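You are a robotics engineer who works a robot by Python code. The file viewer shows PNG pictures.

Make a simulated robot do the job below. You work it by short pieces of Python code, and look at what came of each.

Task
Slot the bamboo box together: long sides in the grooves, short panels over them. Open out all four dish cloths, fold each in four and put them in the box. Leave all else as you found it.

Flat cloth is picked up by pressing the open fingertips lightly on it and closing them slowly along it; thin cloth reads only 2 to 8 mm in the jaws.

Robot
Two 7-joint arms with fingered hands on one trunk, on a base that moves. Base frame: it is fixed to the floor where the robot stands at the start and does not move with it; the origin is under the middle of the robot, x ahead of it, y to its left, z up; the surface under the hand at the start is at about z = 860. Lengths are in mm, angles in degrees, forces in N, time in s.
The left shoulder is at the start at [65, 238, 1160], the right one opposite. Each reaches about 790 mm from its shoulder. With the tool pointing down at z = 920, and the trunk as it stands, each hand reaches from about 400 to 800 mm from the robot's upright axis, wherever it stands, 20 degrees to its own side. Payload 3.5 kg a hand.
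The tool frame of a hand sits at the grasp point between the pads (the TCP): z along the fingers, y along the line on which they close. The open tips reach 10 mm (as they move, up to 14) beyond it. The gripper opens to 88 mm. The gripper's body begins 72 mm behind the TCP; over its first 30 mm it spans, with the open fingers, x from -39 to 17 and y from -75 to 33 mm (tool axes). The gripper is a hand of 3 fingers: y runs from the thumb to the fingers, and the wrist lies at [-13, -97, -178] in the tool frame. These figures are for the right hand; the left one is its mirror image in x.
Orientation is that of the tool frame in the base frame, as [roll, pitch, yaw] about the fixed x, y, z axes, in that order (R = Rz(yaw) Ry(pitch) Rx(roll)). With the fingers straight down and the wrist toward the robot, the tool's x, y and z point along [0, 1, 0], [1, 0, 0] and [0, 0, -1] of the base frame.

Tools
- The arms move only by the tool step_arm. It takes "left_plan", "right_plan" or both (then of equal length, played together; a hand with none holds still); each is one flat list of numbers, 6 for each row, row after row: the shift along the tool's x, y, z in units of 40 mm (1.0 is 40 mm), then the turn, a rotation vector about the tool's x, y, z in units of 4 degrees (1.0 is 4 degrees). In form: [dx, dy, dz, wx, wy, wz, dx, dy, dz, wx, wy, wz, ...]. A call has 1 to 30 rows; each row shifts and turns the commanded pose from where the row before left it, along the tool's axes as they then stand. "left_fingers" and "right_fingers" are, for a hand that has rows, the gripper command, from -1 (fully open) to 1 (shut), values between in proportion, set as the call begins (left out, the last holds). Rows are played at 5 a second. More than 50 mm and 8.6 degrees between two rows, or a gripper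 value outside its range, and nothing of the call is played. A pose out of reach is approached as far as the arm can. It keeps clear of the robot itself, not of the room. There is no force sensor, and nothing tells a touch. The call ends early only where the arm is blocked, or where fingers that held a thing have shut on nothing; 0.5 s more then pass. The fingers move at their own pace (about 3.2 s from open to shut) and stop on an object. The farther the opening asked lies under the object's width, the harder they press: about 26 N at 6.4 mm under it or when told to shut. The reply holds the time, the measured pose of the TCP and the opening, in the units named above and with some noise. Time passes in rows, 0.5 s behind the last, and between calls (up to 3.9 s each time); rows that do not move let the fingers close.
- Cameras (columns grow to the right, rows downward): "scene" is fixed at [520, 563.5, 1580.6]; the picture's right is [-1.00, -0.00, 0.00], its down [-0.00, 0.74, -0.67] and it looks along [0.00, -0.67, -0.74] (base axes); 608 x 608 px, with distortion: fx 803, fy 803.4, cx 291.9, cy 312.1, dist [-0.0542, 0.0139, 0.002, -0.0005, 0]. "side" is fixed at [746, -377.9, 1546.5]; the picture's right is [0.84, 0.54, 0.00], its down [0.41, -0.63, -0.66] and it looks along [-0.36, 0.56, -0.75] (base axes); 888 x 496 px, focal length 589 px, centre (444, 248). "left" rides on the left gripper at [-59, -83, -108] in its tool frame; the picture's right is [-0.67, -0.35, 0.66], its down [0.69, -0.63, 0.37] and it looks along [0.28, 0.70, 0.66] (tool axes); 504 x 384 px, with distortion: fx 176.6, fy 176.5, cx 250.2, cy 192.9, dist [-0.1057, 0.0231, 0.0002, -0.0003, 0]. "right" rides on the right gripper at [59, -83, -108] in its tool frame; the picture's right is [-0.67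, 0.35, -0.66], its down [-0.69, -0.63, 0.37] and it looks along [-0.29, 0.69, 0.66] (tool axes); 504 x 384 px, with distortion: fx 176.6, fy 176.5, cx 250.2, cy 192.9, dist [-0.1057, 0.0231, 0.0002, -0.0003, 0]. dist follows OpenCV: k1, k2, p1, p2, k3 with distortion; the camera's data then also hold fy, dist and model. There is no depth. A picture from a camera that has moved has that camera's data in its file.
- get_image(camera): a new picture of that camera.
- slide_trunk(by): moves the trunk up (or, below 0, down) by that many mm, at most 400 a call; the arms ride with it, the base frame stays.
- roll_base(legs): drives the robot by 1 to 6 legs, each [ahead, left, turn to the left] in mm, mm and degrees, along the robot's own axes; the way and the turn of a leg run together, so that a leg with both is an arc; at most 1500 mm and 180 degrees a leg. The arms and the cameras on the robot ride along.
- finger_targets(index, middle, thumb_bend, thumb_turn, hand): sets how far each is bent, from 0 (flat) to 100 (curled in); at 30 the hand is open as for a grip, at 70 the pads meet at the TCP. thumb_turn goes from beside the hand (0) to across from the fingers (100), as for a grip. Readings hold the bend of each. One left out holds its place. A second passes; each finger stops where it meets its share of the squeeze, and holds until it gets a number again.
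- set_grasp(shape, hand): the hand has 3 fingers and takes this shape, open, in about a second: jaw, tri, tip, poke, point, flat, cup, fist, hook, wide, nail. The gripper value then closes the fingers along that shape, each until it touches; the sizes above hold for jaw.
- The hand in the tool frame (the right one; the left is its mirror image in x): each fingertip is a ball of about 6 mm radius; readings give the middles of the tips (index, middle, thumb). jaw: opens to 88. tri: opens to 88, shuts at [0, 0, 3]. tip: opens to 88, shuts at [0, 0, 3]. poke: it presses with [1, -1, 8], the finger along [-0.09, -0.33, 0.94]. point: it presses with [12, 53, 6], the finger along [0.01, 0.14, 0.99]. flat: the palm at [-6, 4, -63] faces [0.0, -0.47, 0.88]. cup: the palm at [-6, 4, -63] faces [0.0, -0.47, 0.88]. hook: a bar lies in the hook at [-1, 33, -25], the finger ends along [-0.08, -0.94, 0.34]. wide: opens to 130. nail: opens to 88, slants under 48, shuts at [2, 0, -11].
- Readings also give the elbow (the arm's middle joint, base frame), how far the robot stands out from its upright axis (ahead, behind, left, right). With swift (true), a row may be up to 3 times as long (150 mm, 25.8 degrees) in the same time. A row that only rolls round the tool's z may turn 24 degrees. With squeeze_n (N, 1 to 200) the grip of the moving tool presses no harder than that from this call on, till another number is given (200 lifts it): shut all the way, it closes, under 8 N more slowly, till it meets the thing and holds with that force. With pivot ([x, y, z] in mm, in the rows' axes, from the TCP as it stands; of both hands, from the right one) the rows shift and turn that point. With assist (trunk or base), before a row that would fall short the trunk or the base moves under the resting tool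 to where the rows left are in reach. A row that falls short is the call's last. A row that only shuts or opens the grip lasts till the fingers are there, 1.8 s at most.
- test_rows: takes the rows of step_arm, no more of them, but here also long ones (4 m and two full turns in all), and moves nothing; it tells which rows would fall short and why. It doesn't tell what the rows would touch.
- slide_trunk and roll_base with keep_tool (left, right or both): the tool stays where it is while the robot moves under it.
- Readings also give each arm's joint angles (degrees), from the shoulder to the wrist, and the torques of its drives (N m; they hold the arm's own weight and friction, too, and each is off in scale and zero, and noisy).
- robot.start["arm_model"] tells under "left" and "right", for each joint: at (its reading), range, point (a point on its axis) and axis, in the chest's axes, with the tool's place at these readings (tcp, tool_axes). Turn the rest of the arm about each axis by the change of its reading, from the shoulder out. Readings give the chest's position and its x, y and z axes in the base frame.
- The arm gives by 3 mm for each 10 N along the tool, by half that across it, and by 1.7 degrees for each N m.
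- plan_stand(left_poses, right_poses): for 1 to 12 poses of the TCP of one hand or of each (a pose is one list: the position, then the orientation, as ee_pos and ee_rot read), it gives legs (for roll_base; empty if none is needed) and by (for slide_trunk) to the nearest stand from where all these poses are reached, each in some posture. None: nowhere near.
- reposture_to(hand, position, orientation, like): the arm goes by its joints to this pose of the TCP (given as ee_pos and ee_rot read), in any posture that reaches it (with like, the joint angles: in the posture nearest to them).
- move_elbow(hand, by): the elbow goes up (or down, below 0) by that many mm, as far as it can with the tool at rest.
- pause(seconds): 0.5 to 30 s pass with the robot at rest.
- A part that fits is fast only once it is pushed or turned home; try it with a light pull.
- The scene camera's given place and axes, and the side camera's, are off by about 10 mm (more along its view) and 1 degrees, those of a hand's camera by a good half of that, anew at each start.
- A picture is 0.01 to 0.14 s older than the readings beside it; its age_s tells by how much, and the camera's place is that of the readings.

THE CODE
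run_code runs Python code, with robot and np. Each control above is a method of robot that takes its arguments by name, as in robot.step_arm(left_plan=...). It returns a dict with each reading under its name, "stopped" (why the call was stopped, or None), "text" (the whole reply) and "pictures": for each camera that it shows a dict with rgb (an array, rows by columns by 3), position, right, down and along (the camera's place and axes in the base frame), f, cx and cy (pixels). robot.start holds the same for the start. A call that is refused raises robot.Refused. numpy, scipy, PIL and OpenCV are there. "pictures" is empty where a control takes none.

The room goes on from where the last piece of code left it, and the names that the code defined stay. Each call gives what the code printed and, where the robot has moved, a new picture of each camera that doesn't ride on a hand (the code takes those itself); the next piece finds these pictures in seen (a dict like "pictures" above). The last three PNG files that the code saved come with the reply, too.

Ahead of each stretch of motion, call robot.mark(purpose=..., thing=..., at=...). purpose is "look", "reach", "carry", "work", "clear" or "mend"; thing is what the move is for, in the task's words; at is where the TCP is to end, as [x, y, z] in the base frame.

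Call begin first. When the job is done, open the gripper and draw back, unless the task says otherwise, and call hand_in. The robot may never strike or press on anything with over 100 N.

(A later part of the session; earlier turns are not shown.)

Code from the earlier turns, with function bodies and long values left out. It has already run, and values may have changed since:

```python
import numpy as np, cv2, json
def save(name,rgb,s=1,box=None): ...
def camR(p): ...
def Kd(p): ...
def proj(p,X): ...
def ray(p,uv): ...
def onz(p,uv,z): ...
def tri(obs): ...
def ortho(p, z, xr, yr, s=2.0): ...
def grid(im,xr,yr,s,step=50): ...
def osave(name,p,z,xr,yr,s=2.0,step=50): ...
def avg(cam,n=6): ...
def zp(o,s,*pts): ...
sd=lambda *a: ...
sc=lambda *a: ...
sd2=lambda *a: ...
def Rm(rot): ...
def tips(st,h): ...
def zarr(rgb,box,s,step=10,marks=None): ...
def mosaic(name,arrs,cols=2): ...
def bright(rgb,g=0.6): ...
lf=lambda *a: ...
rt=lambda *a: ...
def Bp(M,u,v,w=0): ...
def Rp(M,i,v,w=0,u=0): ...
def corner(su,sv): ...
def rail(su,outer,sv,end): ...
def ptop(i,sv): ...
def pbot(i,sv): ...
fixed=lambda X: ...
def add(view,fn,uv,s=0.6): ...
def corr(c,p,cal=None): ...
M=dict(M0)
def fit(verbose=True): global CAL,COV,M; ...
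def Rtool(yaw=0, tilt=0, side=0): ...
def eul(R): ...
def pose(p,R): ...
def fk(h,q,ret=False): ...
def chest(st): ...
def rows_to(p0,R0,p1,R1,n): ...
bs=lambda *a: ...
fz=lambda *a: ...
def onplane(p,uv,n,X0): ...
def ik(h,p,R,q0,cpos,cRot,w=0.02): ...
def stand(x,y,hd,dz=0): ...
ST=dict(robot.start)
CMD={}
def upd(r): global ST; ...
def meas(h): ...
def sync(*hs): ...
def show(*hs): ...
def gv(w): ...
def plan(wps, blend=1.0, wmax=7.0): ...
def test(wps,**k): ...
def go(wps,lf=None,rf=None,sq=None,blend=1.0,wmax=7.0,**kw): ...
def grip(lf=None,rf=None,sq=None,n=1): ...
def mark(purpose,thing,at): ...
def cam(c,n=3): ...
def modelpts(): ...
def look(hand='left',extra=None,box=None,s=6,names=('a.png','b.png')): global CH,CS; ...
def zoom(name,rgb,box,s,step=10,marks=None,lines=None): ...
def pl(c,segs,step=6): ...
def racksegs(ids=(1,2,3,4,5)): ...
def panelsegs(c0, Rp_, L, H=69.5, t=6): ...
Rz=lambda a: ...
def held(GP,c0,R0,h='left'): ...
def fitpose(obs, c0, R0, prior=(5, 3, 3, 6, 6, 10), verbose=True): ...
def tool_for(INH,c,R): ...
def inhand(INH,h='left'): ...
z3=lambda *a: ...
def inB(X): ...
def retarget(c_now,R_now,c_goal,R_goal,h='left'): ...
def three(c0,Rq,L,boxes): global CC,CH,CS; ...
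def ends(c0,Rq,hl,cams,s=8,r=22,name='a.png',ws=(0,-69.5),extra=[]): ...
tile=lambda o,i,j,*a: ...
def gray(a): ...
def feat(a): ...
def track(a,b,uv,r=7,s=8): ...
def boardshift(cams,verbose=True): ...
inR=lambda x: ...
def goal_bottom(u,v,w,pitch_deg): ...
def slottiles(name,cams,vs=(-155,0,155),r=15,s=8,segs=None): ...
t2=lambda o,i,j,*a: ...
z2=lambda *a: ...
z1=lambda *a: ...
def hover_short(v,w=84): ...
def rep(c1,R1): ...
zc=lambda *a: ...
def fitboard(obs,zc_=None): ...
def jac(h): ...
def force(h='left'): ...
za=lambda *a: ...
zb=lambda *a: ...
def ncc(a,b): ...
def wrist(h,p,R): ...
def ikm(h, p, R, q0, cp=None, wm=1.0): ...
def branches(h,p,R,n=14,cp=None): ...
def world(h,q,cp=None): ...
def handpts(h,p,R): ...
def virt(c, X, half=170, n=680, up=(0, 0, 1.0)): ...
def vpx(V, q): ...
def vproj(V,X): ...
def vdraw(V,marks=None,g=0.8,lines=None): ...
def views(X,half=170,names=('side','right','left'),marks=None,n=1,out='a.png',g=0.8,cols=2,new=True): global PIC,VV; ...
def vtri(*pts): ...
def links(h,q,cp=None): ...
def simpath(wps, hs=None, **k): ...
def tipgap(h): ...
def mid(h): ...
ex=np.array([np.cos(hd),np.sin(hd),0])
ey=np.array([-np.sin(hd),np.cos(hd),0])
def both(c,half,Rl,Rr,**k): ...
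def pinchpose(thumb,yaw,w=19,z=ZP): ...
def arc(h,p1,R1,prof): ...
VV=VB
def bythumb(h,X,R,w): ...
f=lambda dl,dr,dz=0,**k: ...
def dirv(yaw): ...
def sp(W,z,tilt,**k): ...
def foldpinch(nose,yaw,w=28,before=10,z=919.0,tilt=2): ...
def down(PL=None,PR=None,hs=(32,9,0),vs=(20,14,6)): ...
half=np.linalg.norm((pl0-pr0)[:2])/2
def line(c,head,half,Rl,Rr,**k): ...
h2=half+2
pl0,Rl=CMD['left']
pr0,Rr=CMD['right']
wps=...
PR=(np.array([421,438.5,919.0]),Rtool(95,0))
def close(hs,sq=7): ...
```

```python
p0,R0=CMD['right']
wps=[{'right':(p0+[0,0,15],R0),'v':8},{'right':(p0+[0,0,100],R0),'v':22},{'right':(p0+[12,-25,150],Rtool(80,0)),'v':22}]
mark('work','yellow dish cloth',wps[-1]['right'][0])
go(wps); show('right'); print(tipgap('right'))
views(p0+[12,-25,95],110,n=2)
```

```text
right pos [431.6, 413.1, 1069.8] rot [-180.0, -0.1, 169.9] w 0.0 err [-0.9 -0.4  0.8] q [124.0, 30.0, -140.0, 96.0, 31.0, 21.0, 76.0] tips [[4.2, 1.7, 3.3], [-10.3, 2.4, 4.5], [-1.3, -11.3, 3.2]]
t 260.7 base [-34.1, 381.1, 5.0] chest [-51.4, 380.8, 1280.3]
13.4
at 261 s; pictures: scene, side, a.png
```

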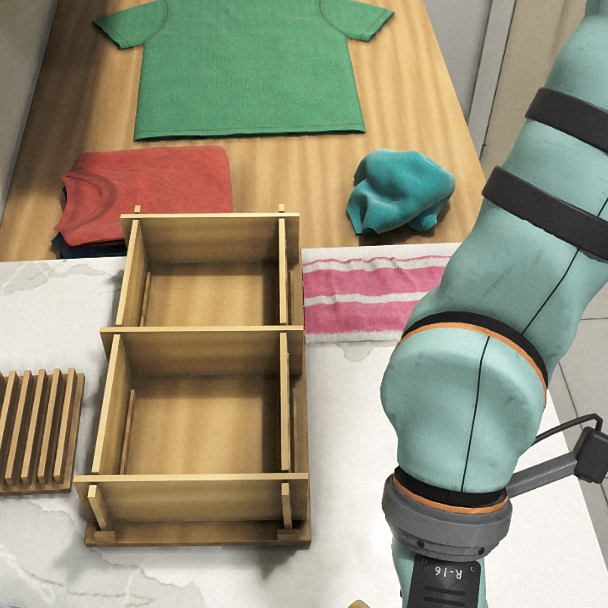

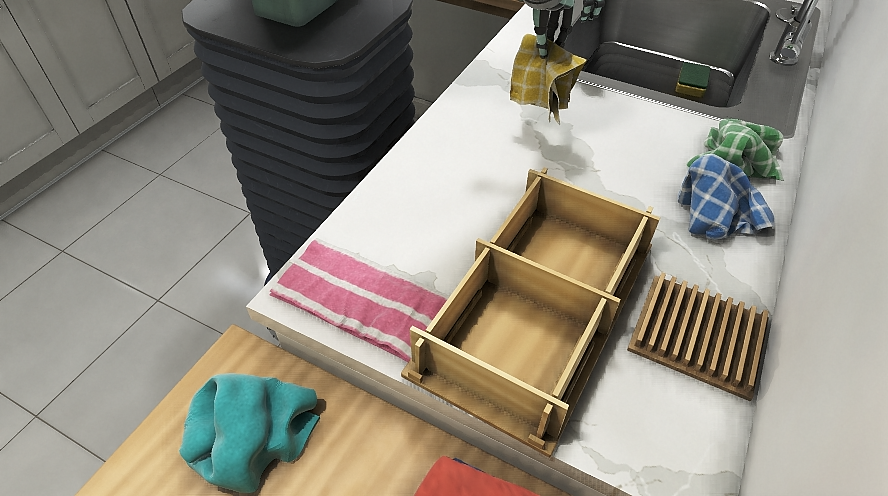

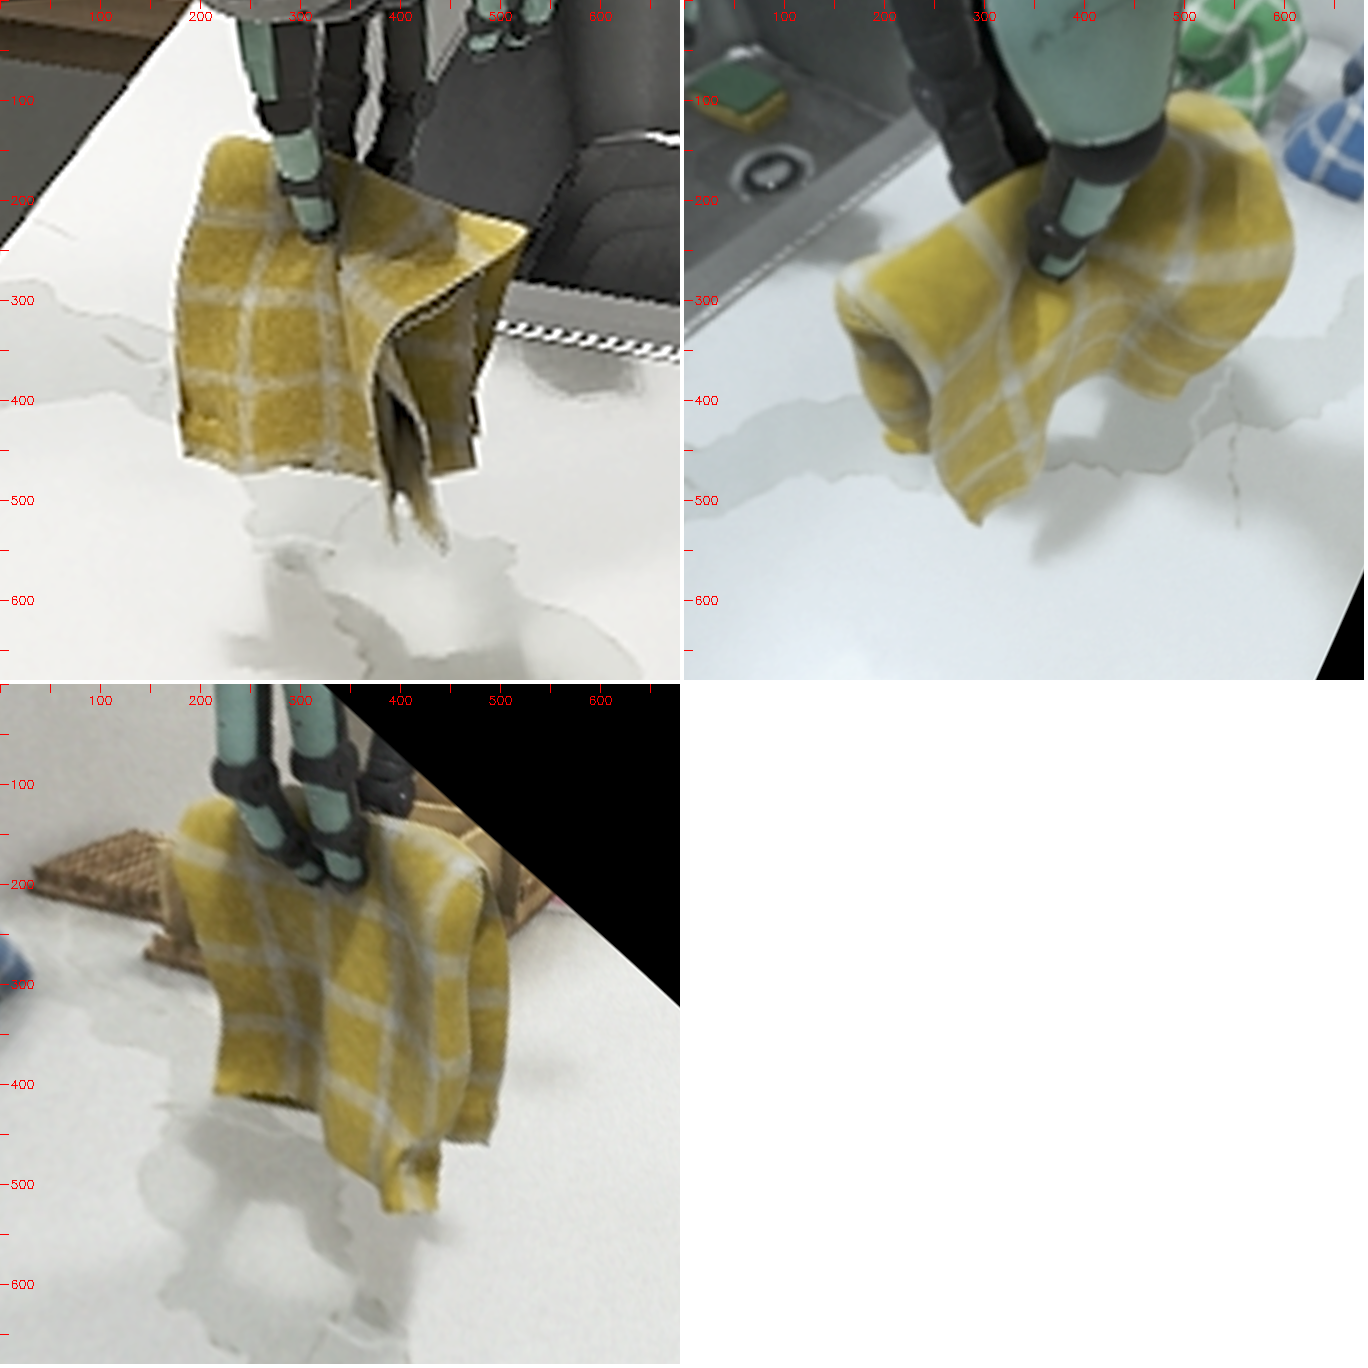

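```python
print('thumb-side fold corner',vtri((0,(182,455)),(1,(295,525)),(2,(492,460))))
print('finger-side open corner',vtri((0,(480,467)),(2,(215,408))))
print('wing corner',vtri((0,(398,545)),(1,(497,398))))
print('top open',vtri((0,(528,231)),(1,(520,95))), 'top fold',vtri((0,(215,143)),(1,(155,280))))
def P6(p,R): return [float(v) for v in np.r_[p,eul(R)]]
for yaw in (2,92):
    d=dirv(yaw); c=np.array([597,154,0])+20*d+6*dirv(yaw+90)
    r=robot.plan_stand(right_poses=[P6(c+[0,0,958],Rtool(yaw,-25)),P6(c-60*d+[0,0,1085],Rtool(yaw,0))]); print(yaw,r['text'])
print(M)
```

```text
thumb-side fold corner (array([385.8, 391.7, 971.7]), [[0.5, -0.3], [-1.5, 0.3], [-0.5, 0.3]])
finger-side open corner (array([481.1, 420.3, 972.9]), [[1.2, -0.3], [1.2, -0.4]])
wing corner (array([471.2, 368.2, 974. ]), [[0.8, -0.4], [-1.1, 0.4]])
top open (array([ 497.5,  405.2, 1073.4]), [[0.1, -0.2], [-0.2, 0.1]]) top fold (array([ 386.8,  424.8, 1073.8]), [[1.3, -1.2], [-3.2, 1.4]])
2 legs: [[0.0, 0.0, 15.0]]
by: -200.0
92 legs: [[0.0, -150.0, 0.0], [0.0, 0.0, 15.0]]
by: -200.0
{'bx': np.float64(600.2070738145056), 'by': np.float64(76.286745310283), 'byaw': np.float64(2.1307002144903078), 'bz': np.float64(919.4013425454348), 'L': np.float64(355.41168028361363), 'W': np.float64(194.54497707297907), 'g': np.float64(77.65913517186218), 'r': np.float64(7.978528851635064), 'e1': np.float64(28.319657342849563), 'e2': np.float64(127.12678539244895), 'h': np.float64(13.156773363414887), 'rx': np.float64(796.0748460319371), 'ry': np.float64(148.0975390282905), 'ryaw': np.float64(4.8724334364400965), 'pitch': np.float64(28.96173153370977), 'rz': np.float64(988.0612096772279), 'Ls': np.float64(188.76229735115547), 'Ll': np.float64(341.8691298455523), 'H': np.float64(69.15160133441589), 'o1': np.float64(0.3905417178201284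), 'o2': np.float64(0.2907569934103934), 'o3': np.float64(0.222086597673291), 'o4': np.float64(-0.7087188395019937), 'o5': np.float64(-0.19834333739557639), 'd1': np.float64(0.052526309199293686), 'd2': np.float64(0.010224891020595749), 'd3': np.float64(-0.22052020364747368), 'd4': np.float64(0.1969671071807491), 'd5': np.float64(-0.03994255168817077), 'rzl': np.float64(988.0005137668021)}
at 261 s; pictures: scene, side
```

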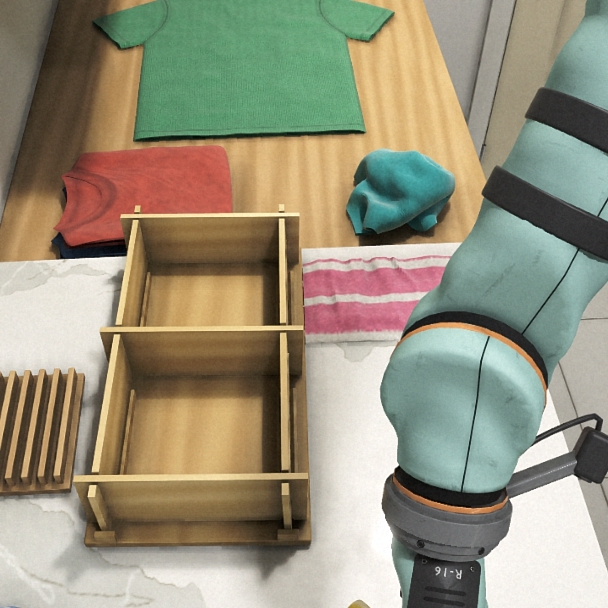

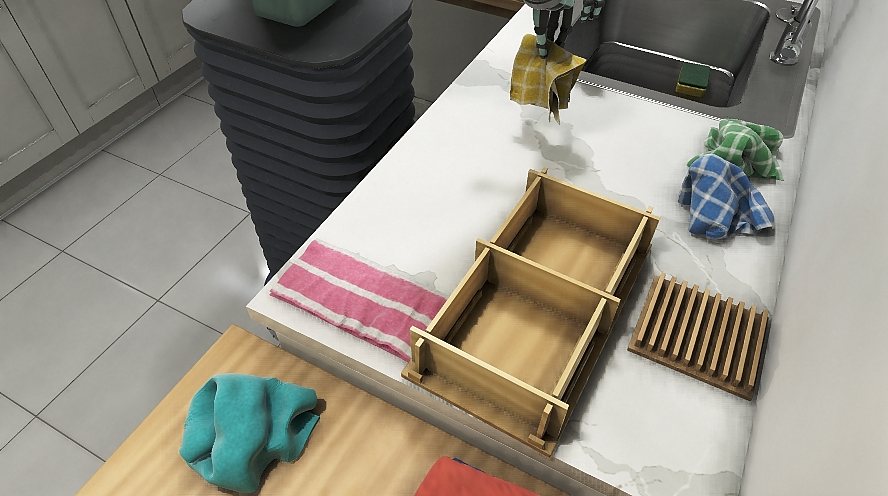

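```python
BY=M['byaw']; bu=dirv(BY); bv=dirv(BY+90)
def inbox(comp,d,z,lat=10): # d: distance from the near wall's inner face
    c=np.array([M['bx'],M['by'],0])+bv*(78*comp+lat)+bu*(d-74.7); return np.r_[c[:2],z]
wps=[{'right':([435,290,1075],Rtool(40,0)),'v':35,'w':8},{'right':(inbox(1,-62,1062),Rtool(BY,0)),'v':35,'w':8},{'right':(inbox(1,0,1033),Rtool(BY,-4)),'v':25},{'right':(inbox(1,66,1008),Rtool(BY,-8)),'v':22}]
w2=[{'right':(inbox(1,101,968),Rtool(BY,-8)),'v':16},{'right':(inbox(1,104,952),Rtool(BY,-8)),'v':10}]
simpath(wps+w2)
if test(wps+w2):
    mark('carry','yellow dish cloth',w2[-1]['right'][0])
    go(wps); show('right'); print(tipgap('right'))
    views(inbox(1,40,970),120,names=('side','right','scene','left'),n=2)
```

```text
right lowest elbow [ 320.   78. 1289.] min wrist z 1142.0 max err 0.0 end q [  87.   40. -120.   53.  115.  -34.   44.]
22 rows: every row is in reach
right pos [587.5, 163.6, 1008.1] rot [-171.9, 0.0, 92.1] w 0.0 err [-0.7 -0.3  0.1] q [95.0, 53.0, -118.0, 76.0, 99.0, -40.0, 63.0] tips [[4.2, 1.7, 3.3], [-9.9, 2.9, 4.1], [-1.7, -10.1, 3.0]]
t 265.3 base [-34.1, 381.1, 5.0] chest [-51.4, 379.6, 1281.0]
12.4
at 265 s; pictures: scene, side, a.png
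```

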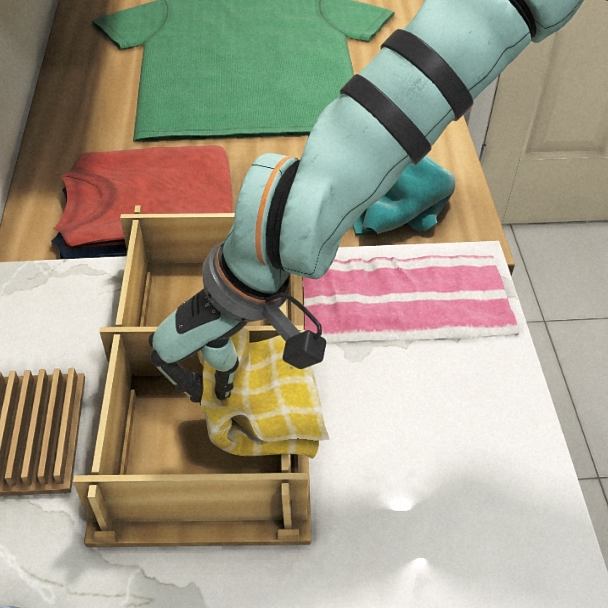

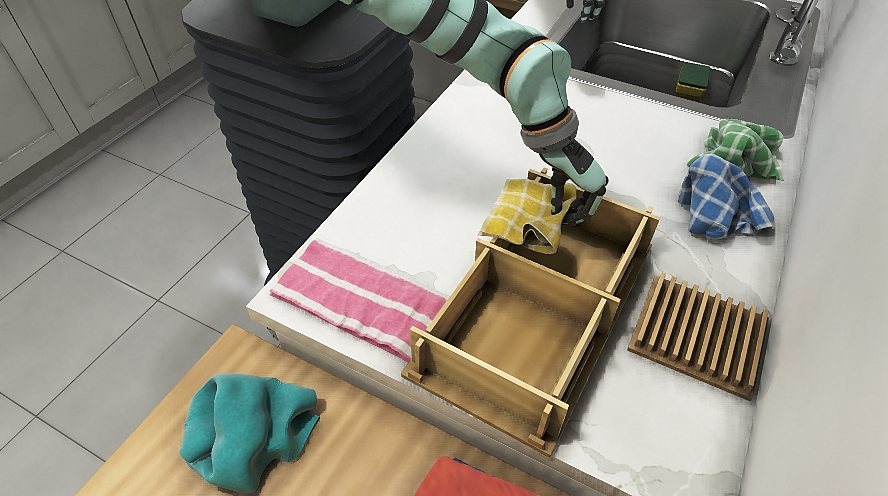

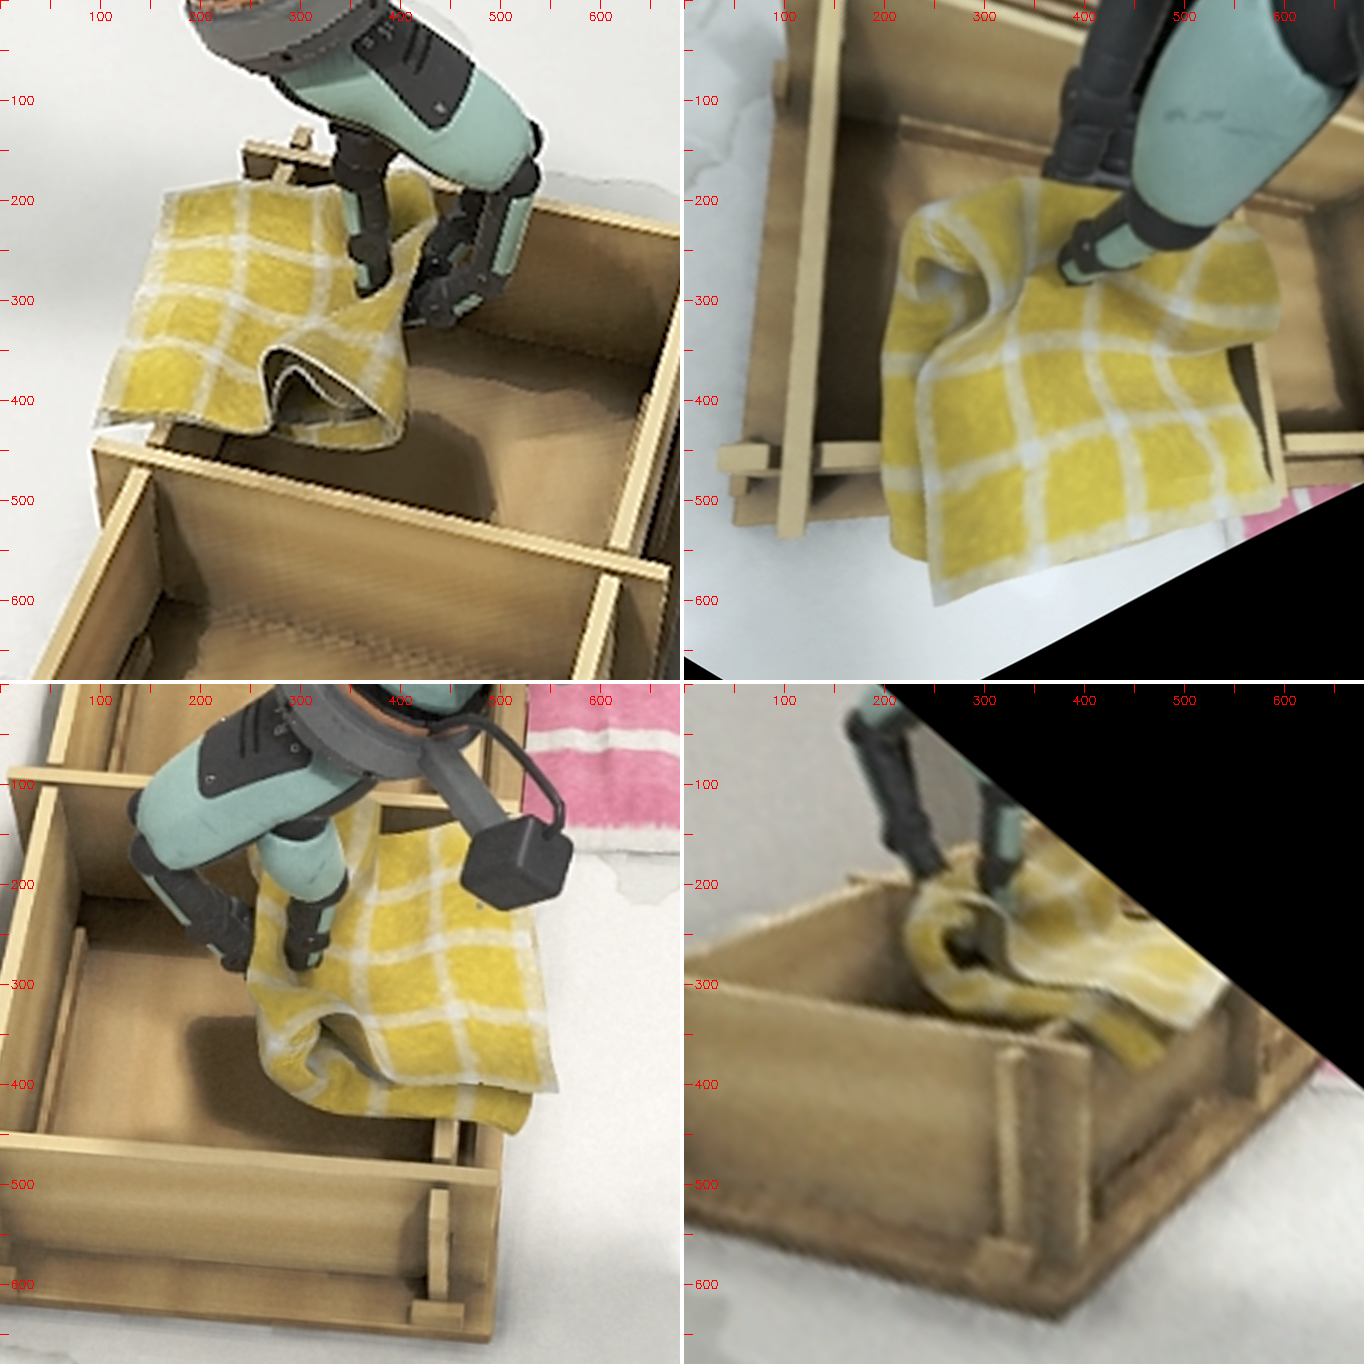

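```python
w2=[{'right':(inbox(1,103,985,13),Rtool(BY,-6)),'v':14},{'right':(inbox(1,106,965,13),Rtool(BY,-4)),'v':12},{'right':(inbox(1,106,948,13),Rtool(BY,-3)),'v':10}]
go(w2); show('right'); print(tipgap('right'))
views(inbox(1,70,950),110,names=('side','right','scene'),n=2)
```

```text
right pos [627.7, 168.5, 948.6] rot [-177.0, -0.1, 92.3] w 0.0 err [-0.4  0.1  0.6] q [86.0, 43.0, -118.0, 60.0, 94.0, -30.0, 60.0] tips [[4.2, 1.7, 3.3], [-9.9, 2.9, 4.1], [-1.7, -10.1, 3.0]]
t 268.1 base [-34.1, 381.1, 5.0] chest [-51.0, 379.8, 1281.5]
12.4
at 268 s; pictures: scene, side, a.png
```

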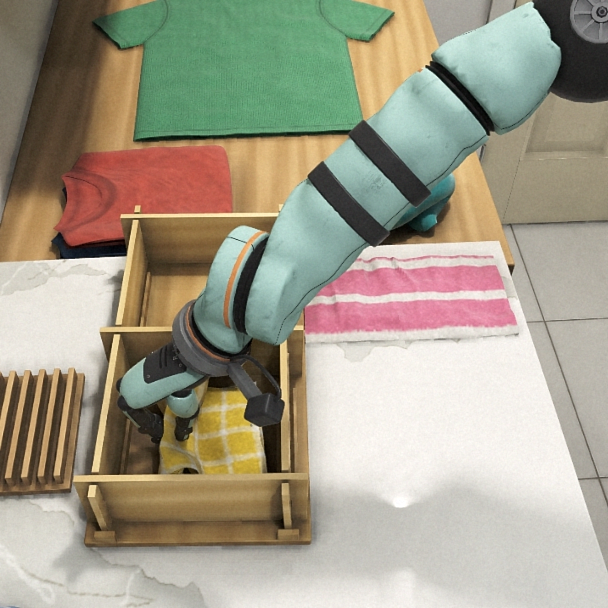

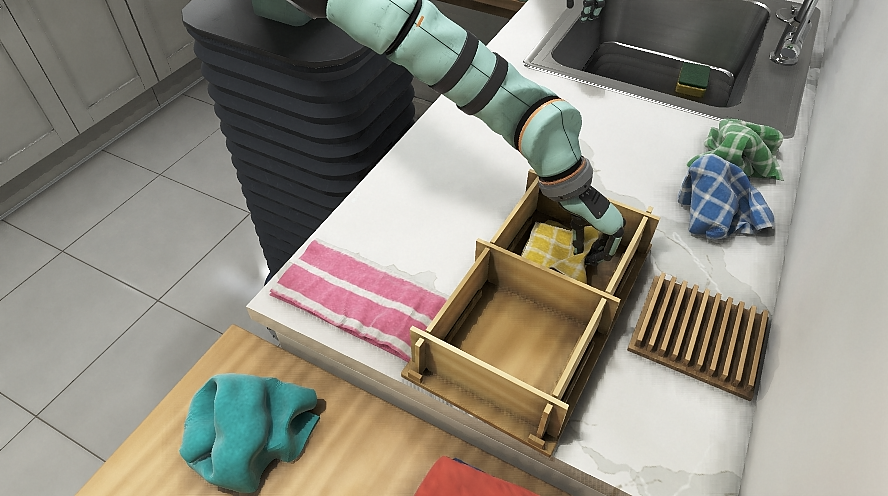

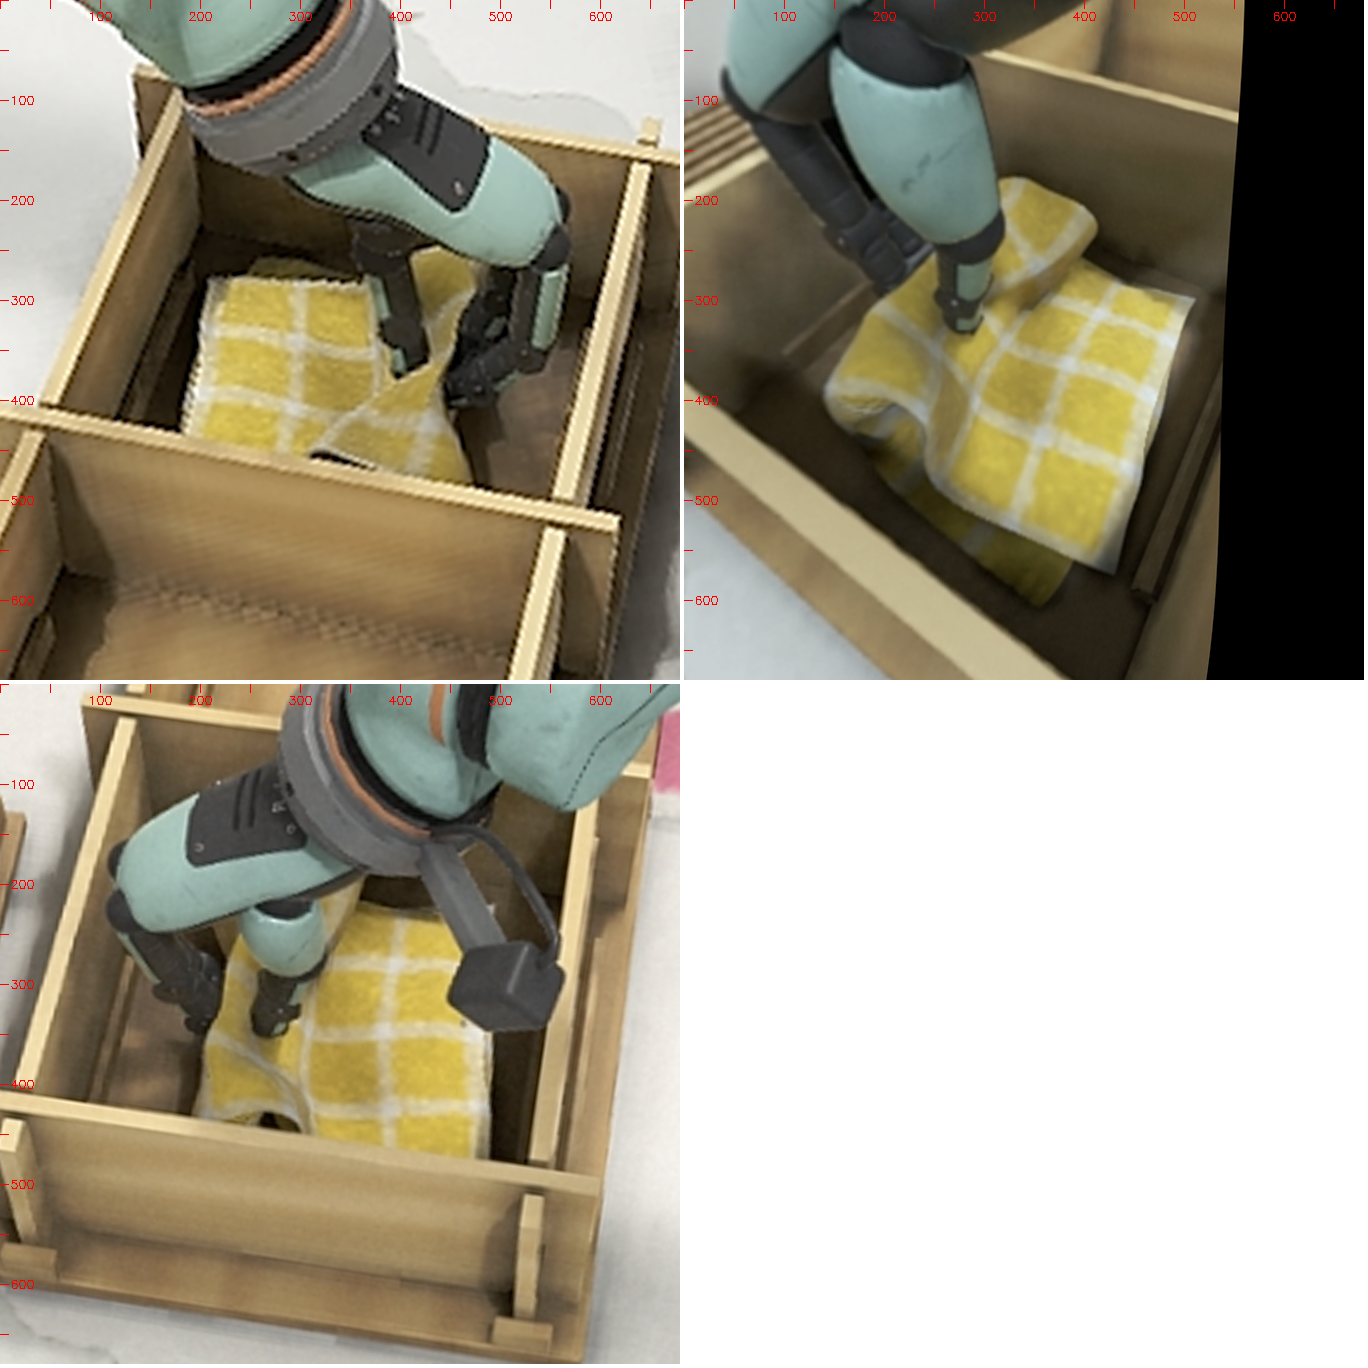

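```python
w3=[{'right':(inbox(1,101,946,13),Rtool(BY,0)),'hold':2.5},{'right':(inbox(1,102,975,13),Rtool(BY,2)),'v':12},{'right':(inbox(1,100,1060,13),Rtool(BY,5)),'v':30}]
mark('clear','yellow dish cloth',w3[-1]['right'][0])
go(w3,rf=gv(16)); show('right')
views(inbox(1,70,935,0),100,names=('side','right','scene'),n=2)
```

```text
right pos [621.0, 168.4, 1060.5] rot [175.2, -0.2, 92.4] w 17.4 err [-1.1  0.2  0.5] q [101.0, 55.0, -122.0, 80.0, 78.0, -33.0, 80.0] tips [[4.6, 13.4, 2.9], [-9.2, 14.0, 2.6], [0.8, -15.4, 1.4]]
t 270.3 base [-34.1, 381.1, 5.0] chest [-51.1, 379.8, 1280.9]
at 270 s; pictures: scene, side, a.png
```

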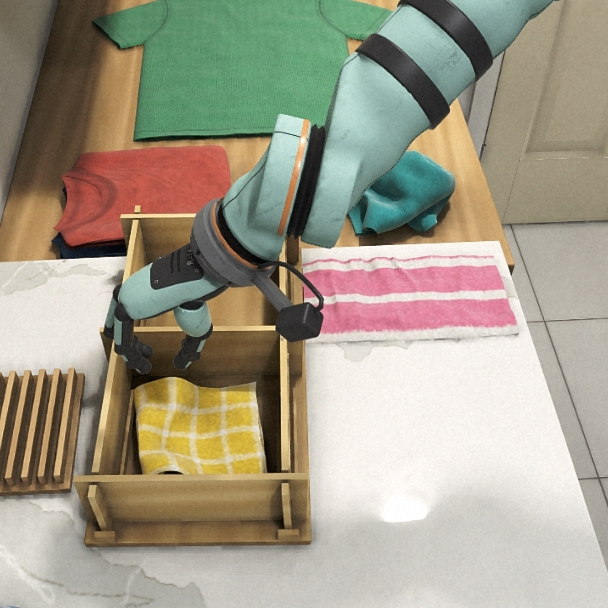

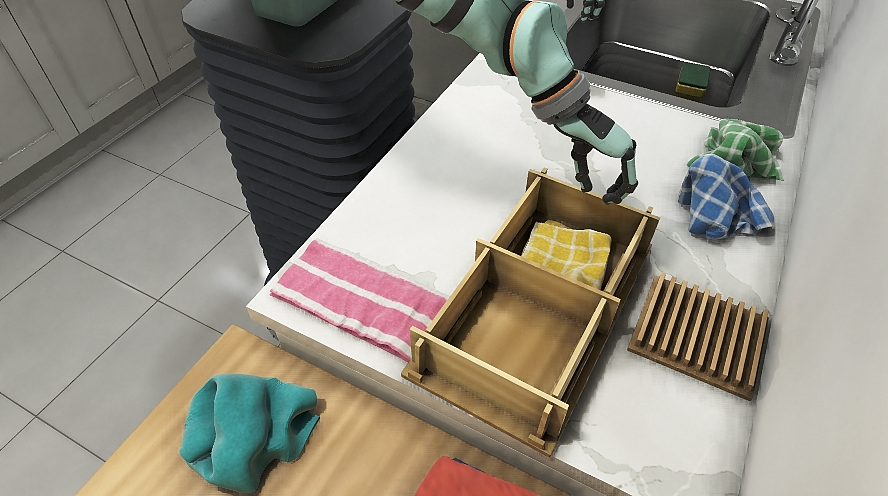

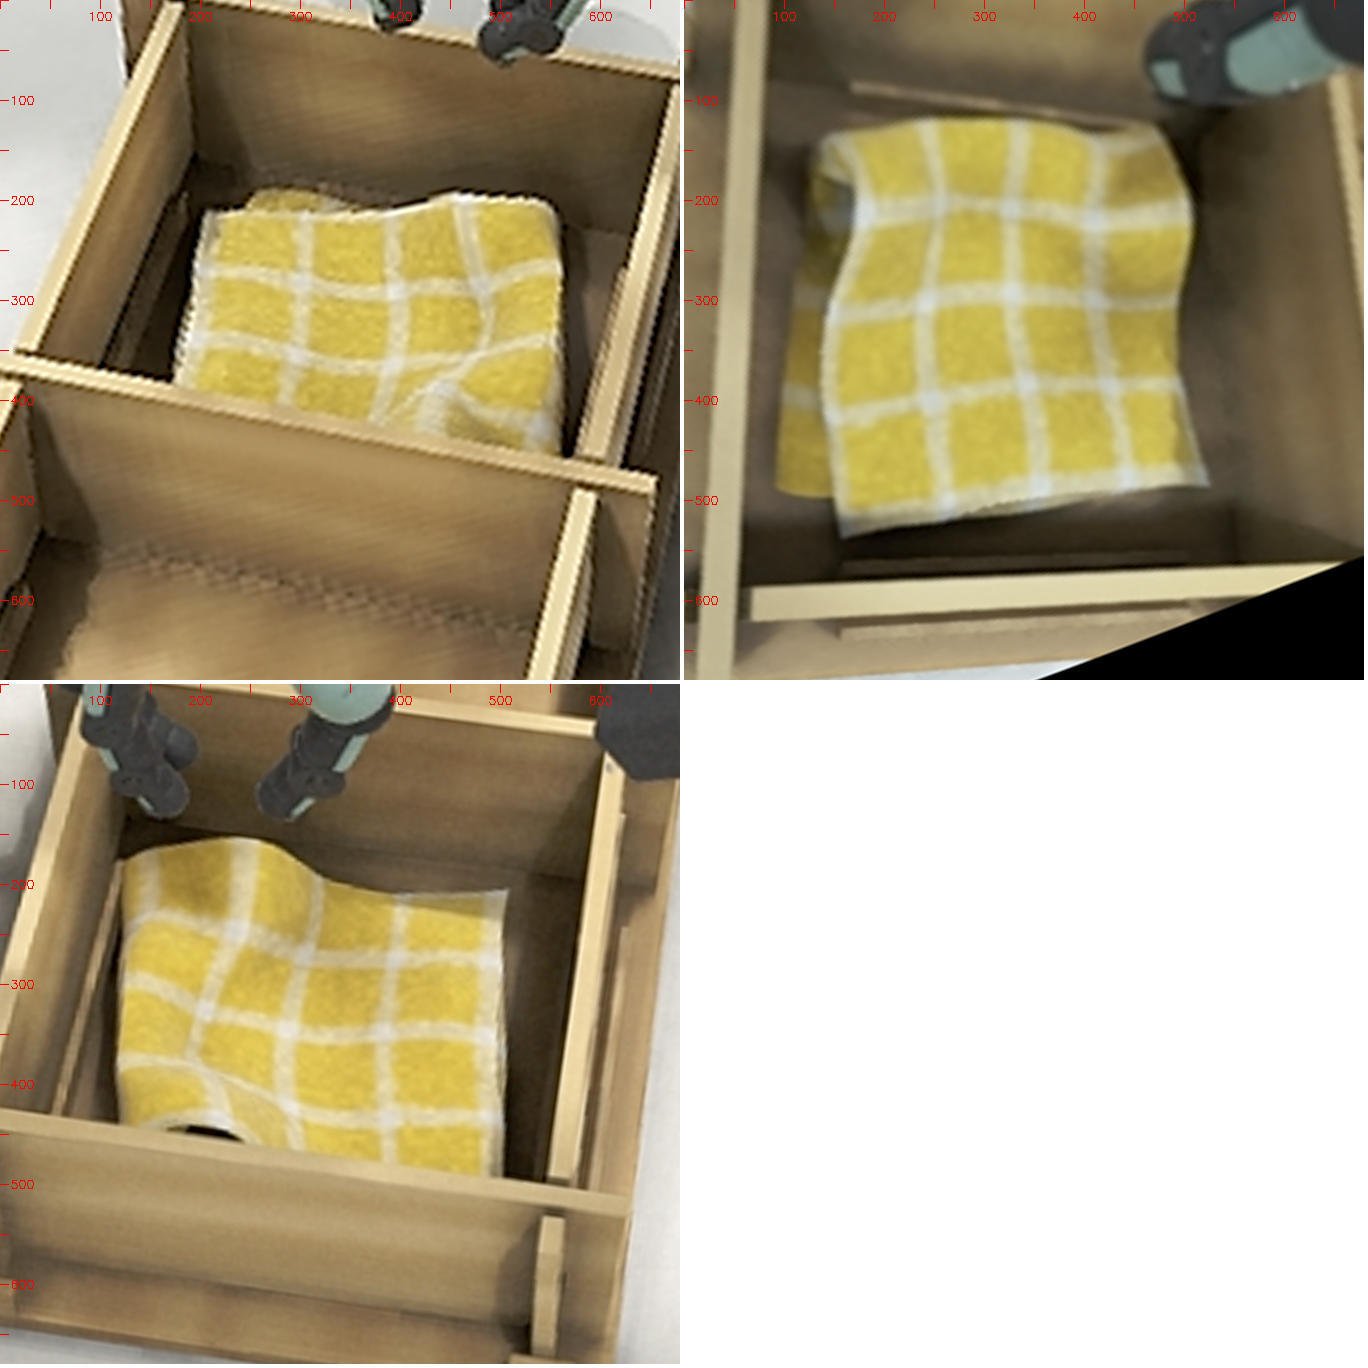

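```python
views([760,395,935],100,names=('side','right','left','scene'),n=4)
VBl=VV
views([750,530,935],100,names=('side','right','left'),new=False,out='b.png'); VGr=VV
```

```text
at 270 s; pictures: a.png, b.png
```

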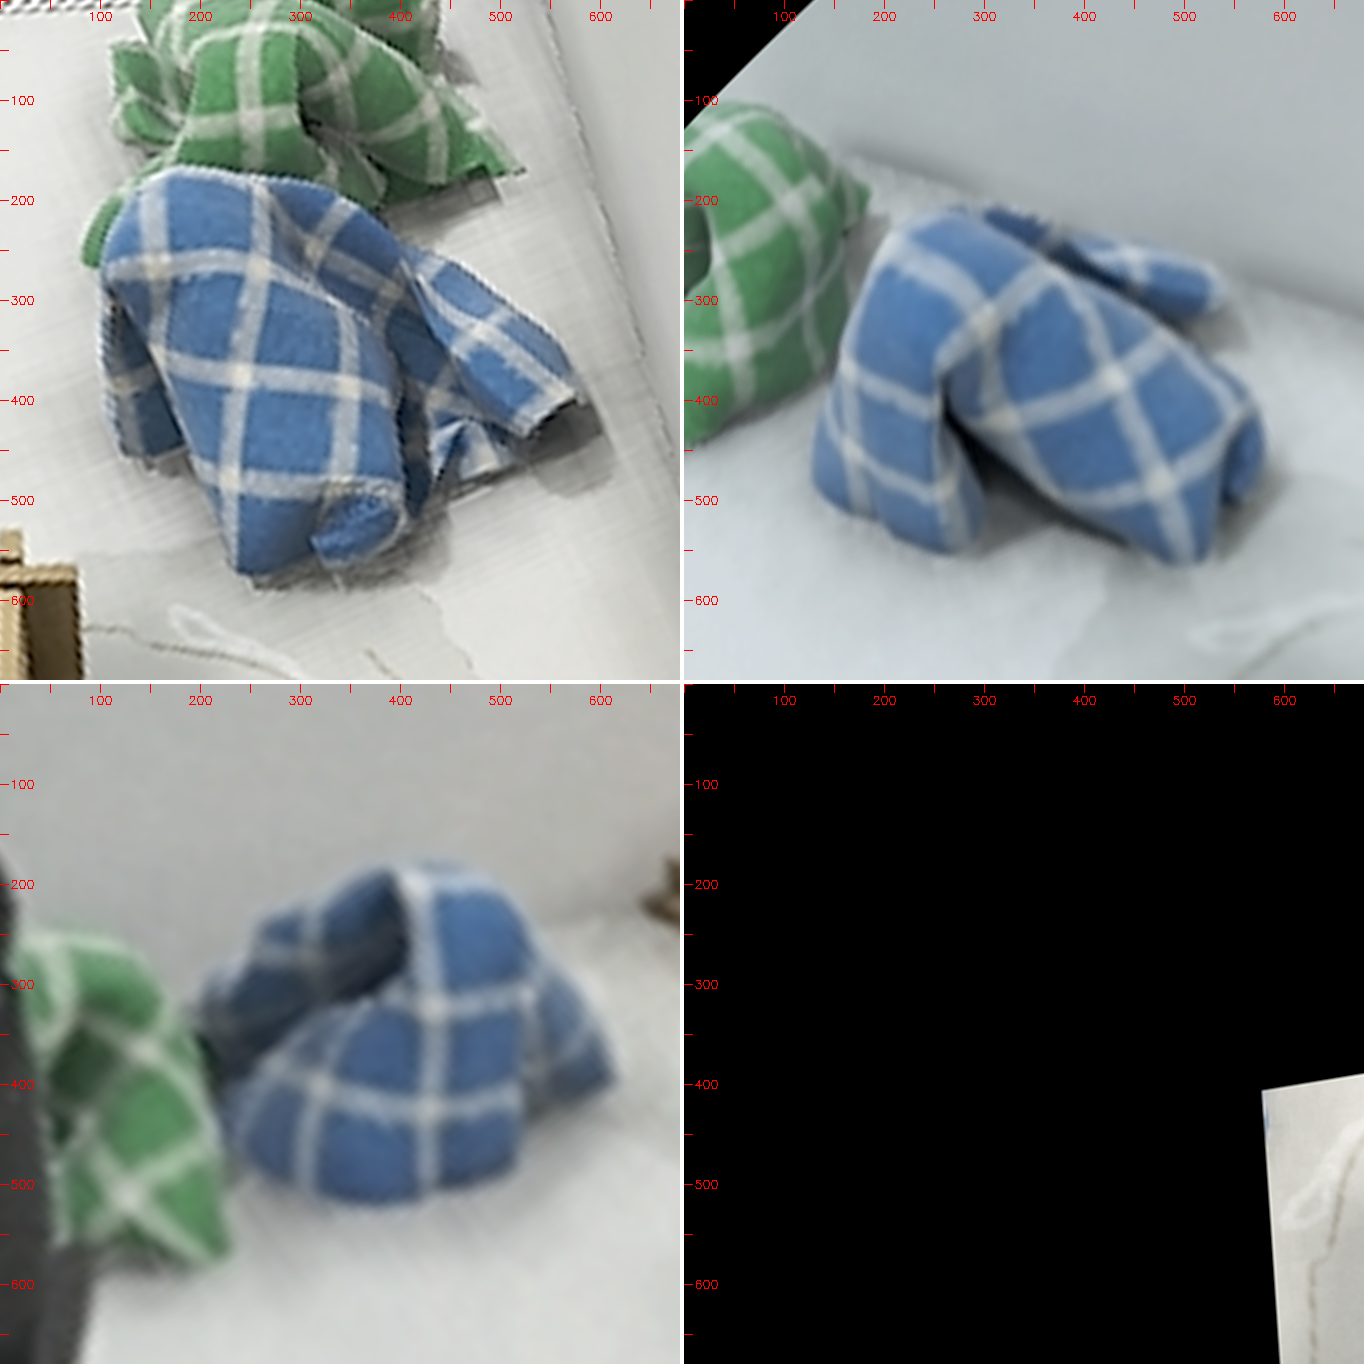

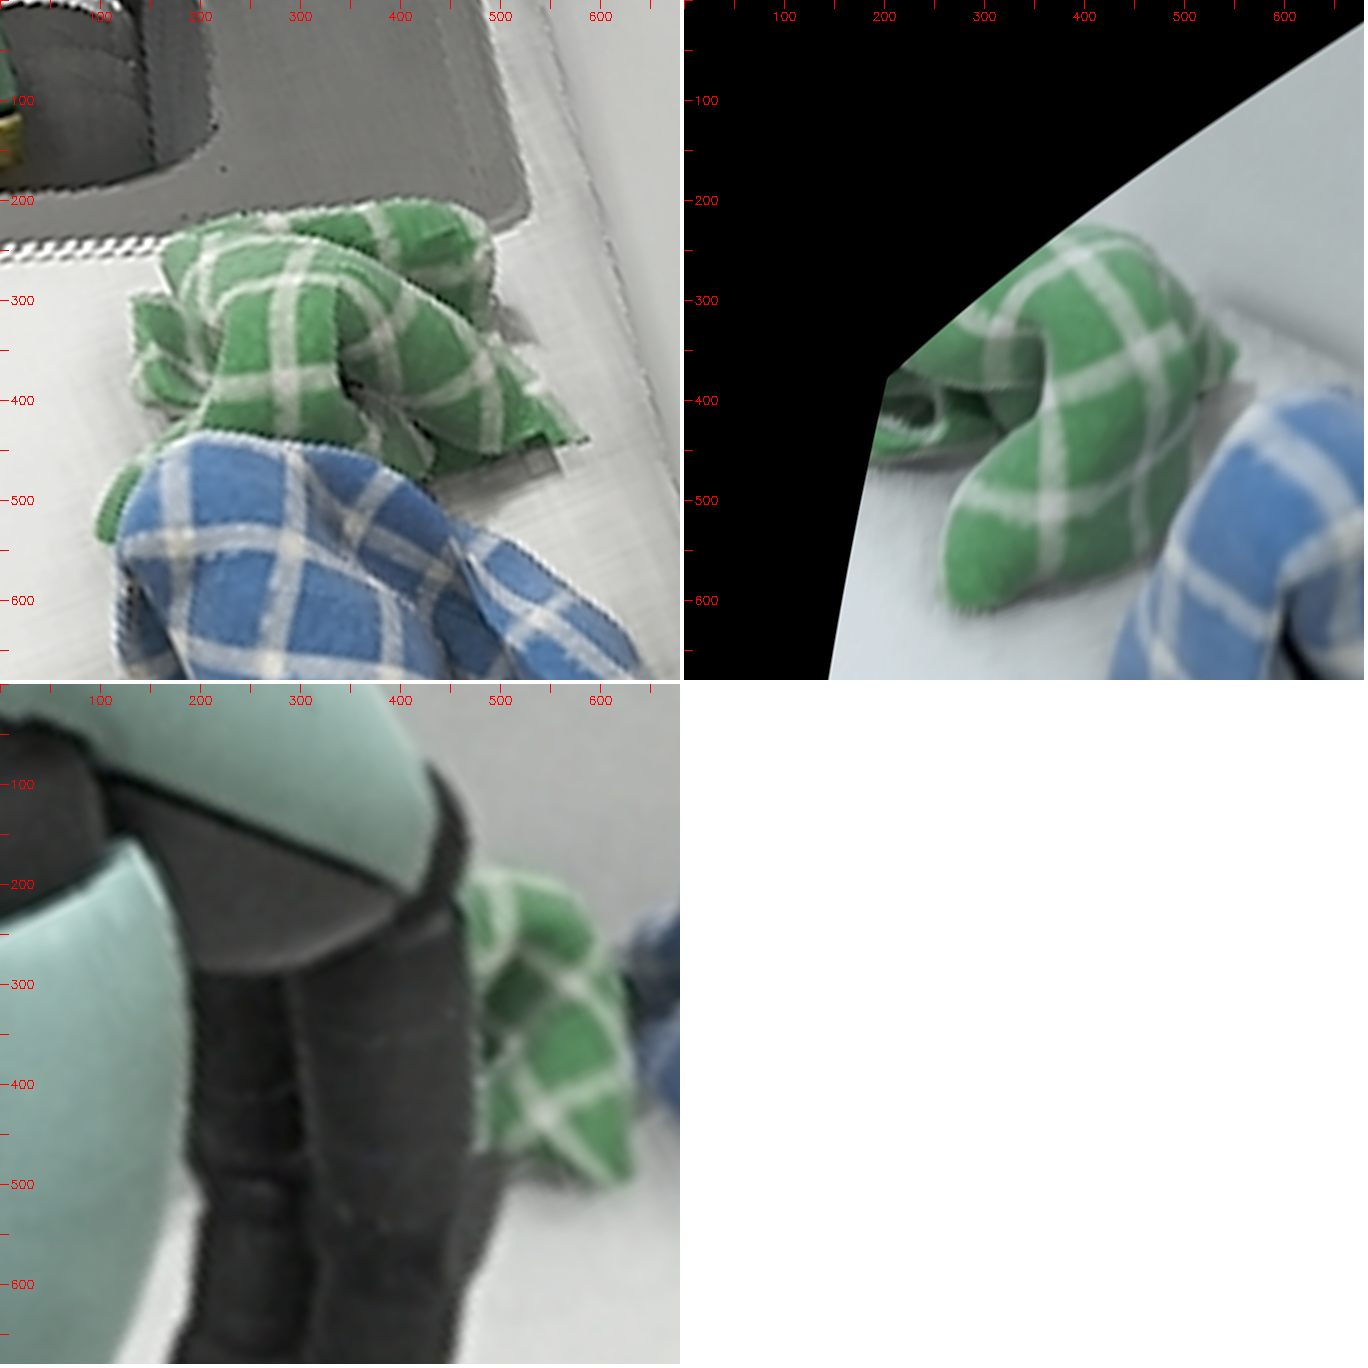

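```python
VV=VBl
print('top',vtri((0,(160,265)),(1,(305,310)),(2,(540,310))))
print('cross',vtri((0,(242,380)),(1,(432,378))))
print('tip',vtri((0,(243,578)),(1,(505,565))))
print('ear',vtri((0,(335,567)),(1,(555,500))))
print('far tube',vtri((0,(580,395)),(1,(545,295))))
wps=[{'right':([630,260,1120],Rtool(12,15)),'left':([420,620,1110],Rtool(-25,0,-20)),'v':35},{'right':([660,330,1165],Rtool(20,30)),'left':([440,630,1180],Rtool(-15,0,-45)),'v':35}]
simpath(wps); test(wps)
```

```text
top (array([706.9, 370.3, 975. ]), [[-3.2, 3.2], [-5.5, 6.8], [-6.5, -0.9]])
cross (array([732.1, 345.9, 961.8]), [[0.6, -0.6], [-0.1, 0.9]])
tip (array([731.6, 320.1, 910.8]), [[0.6, -0.4], [-0.1, 0.7]])
ear (array([757.3, 319.7, 914.6]), [[0.5, -0.4], [-0.1, 0.5]])
far tube (array([826.9, 364.7, 931.3]), [[-2.8, 2.7], [0.3, -2.8]])
left lowest elbow [ 135.  882. 1287.] min wrist z 1226.0 max err 0.0 end q [ 61.  78. -55.  97. 141. -52.  27.]
right lowest elbow [ 310.   65. 1361.] min wrist z 1234.0 max err 0.0 end q [  98.   47. -102.   80.   39.  -34.   99.]
9 rows: every row is in reach
at 270 s; pictures: scene, side
```

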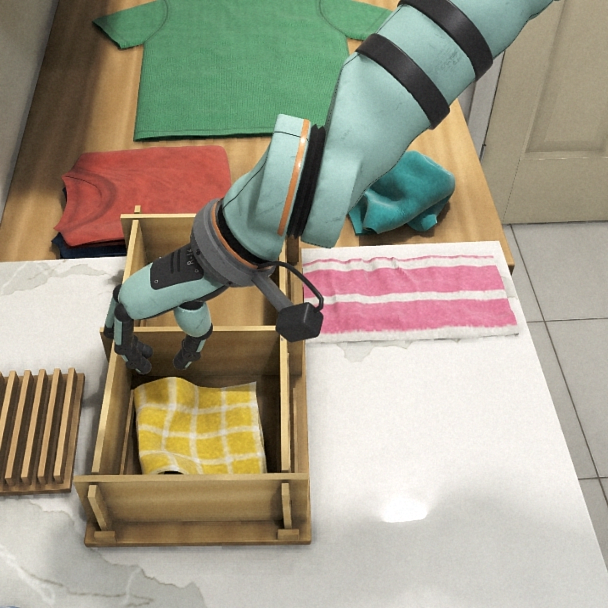

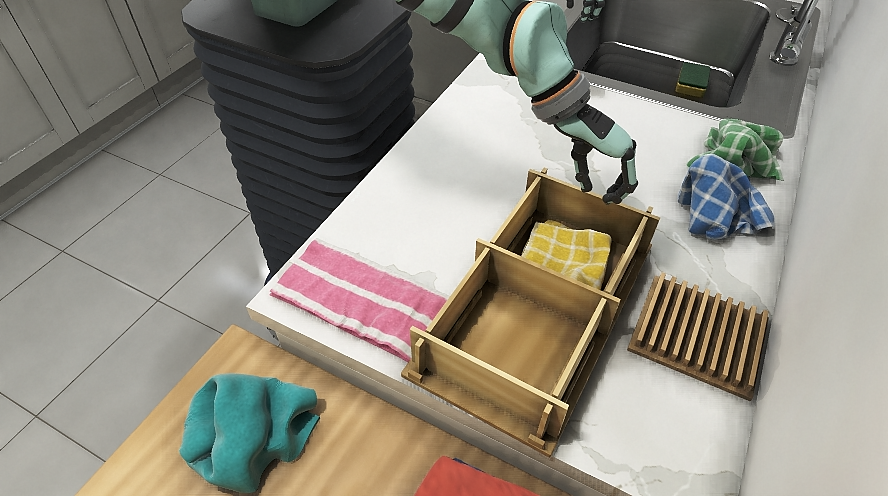

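```python
mark('reach','blue dish cloth',[720,360,960])
go(wps,rf=gv(45),lf=gv(30))
r=upd(robot.slide_trunk(by=-120)); sync(); show(); print(ST['left_elbow'],ST['right_elbow'])
views([760,385,935],95,names=('side','right','left'),n=4); VBl=VV
```

```text
left pos [437.9, 629.7, 1061.6] rot [179.7, 45.0, 74.8] w 30.1 err [0. 0. 0.] q [50.0, 79.0, -32.0, 106.0, 133.0, -58.0, 38.0] tips [[-4.3, 21.4, 2.3], [9.9, 21.3, 3.5], [0.5, -21.8, 2.7]]
right pos [657.9, 330.2, 1047.9] rot [149.9, 0.2, 110.1] w 44.0 err [0. 0. 0.] q [74.0, 48.0, -54.0, 91.0, 45.0, -58.0, 70.0] tips [[5.0, 27.5, 3.0], [-9.0, 28.4, 2.7], [0.0, -29.6, 1.8]]
t 275.3 base [-34.0, 381.1, 5.0] chest [-21.0, 382.9, 1159.1]
[118.0, 906.0, 1140.0] [328.0, 28.0, 1116.0]
at 275 s; pictures: scene, side, a.png
```

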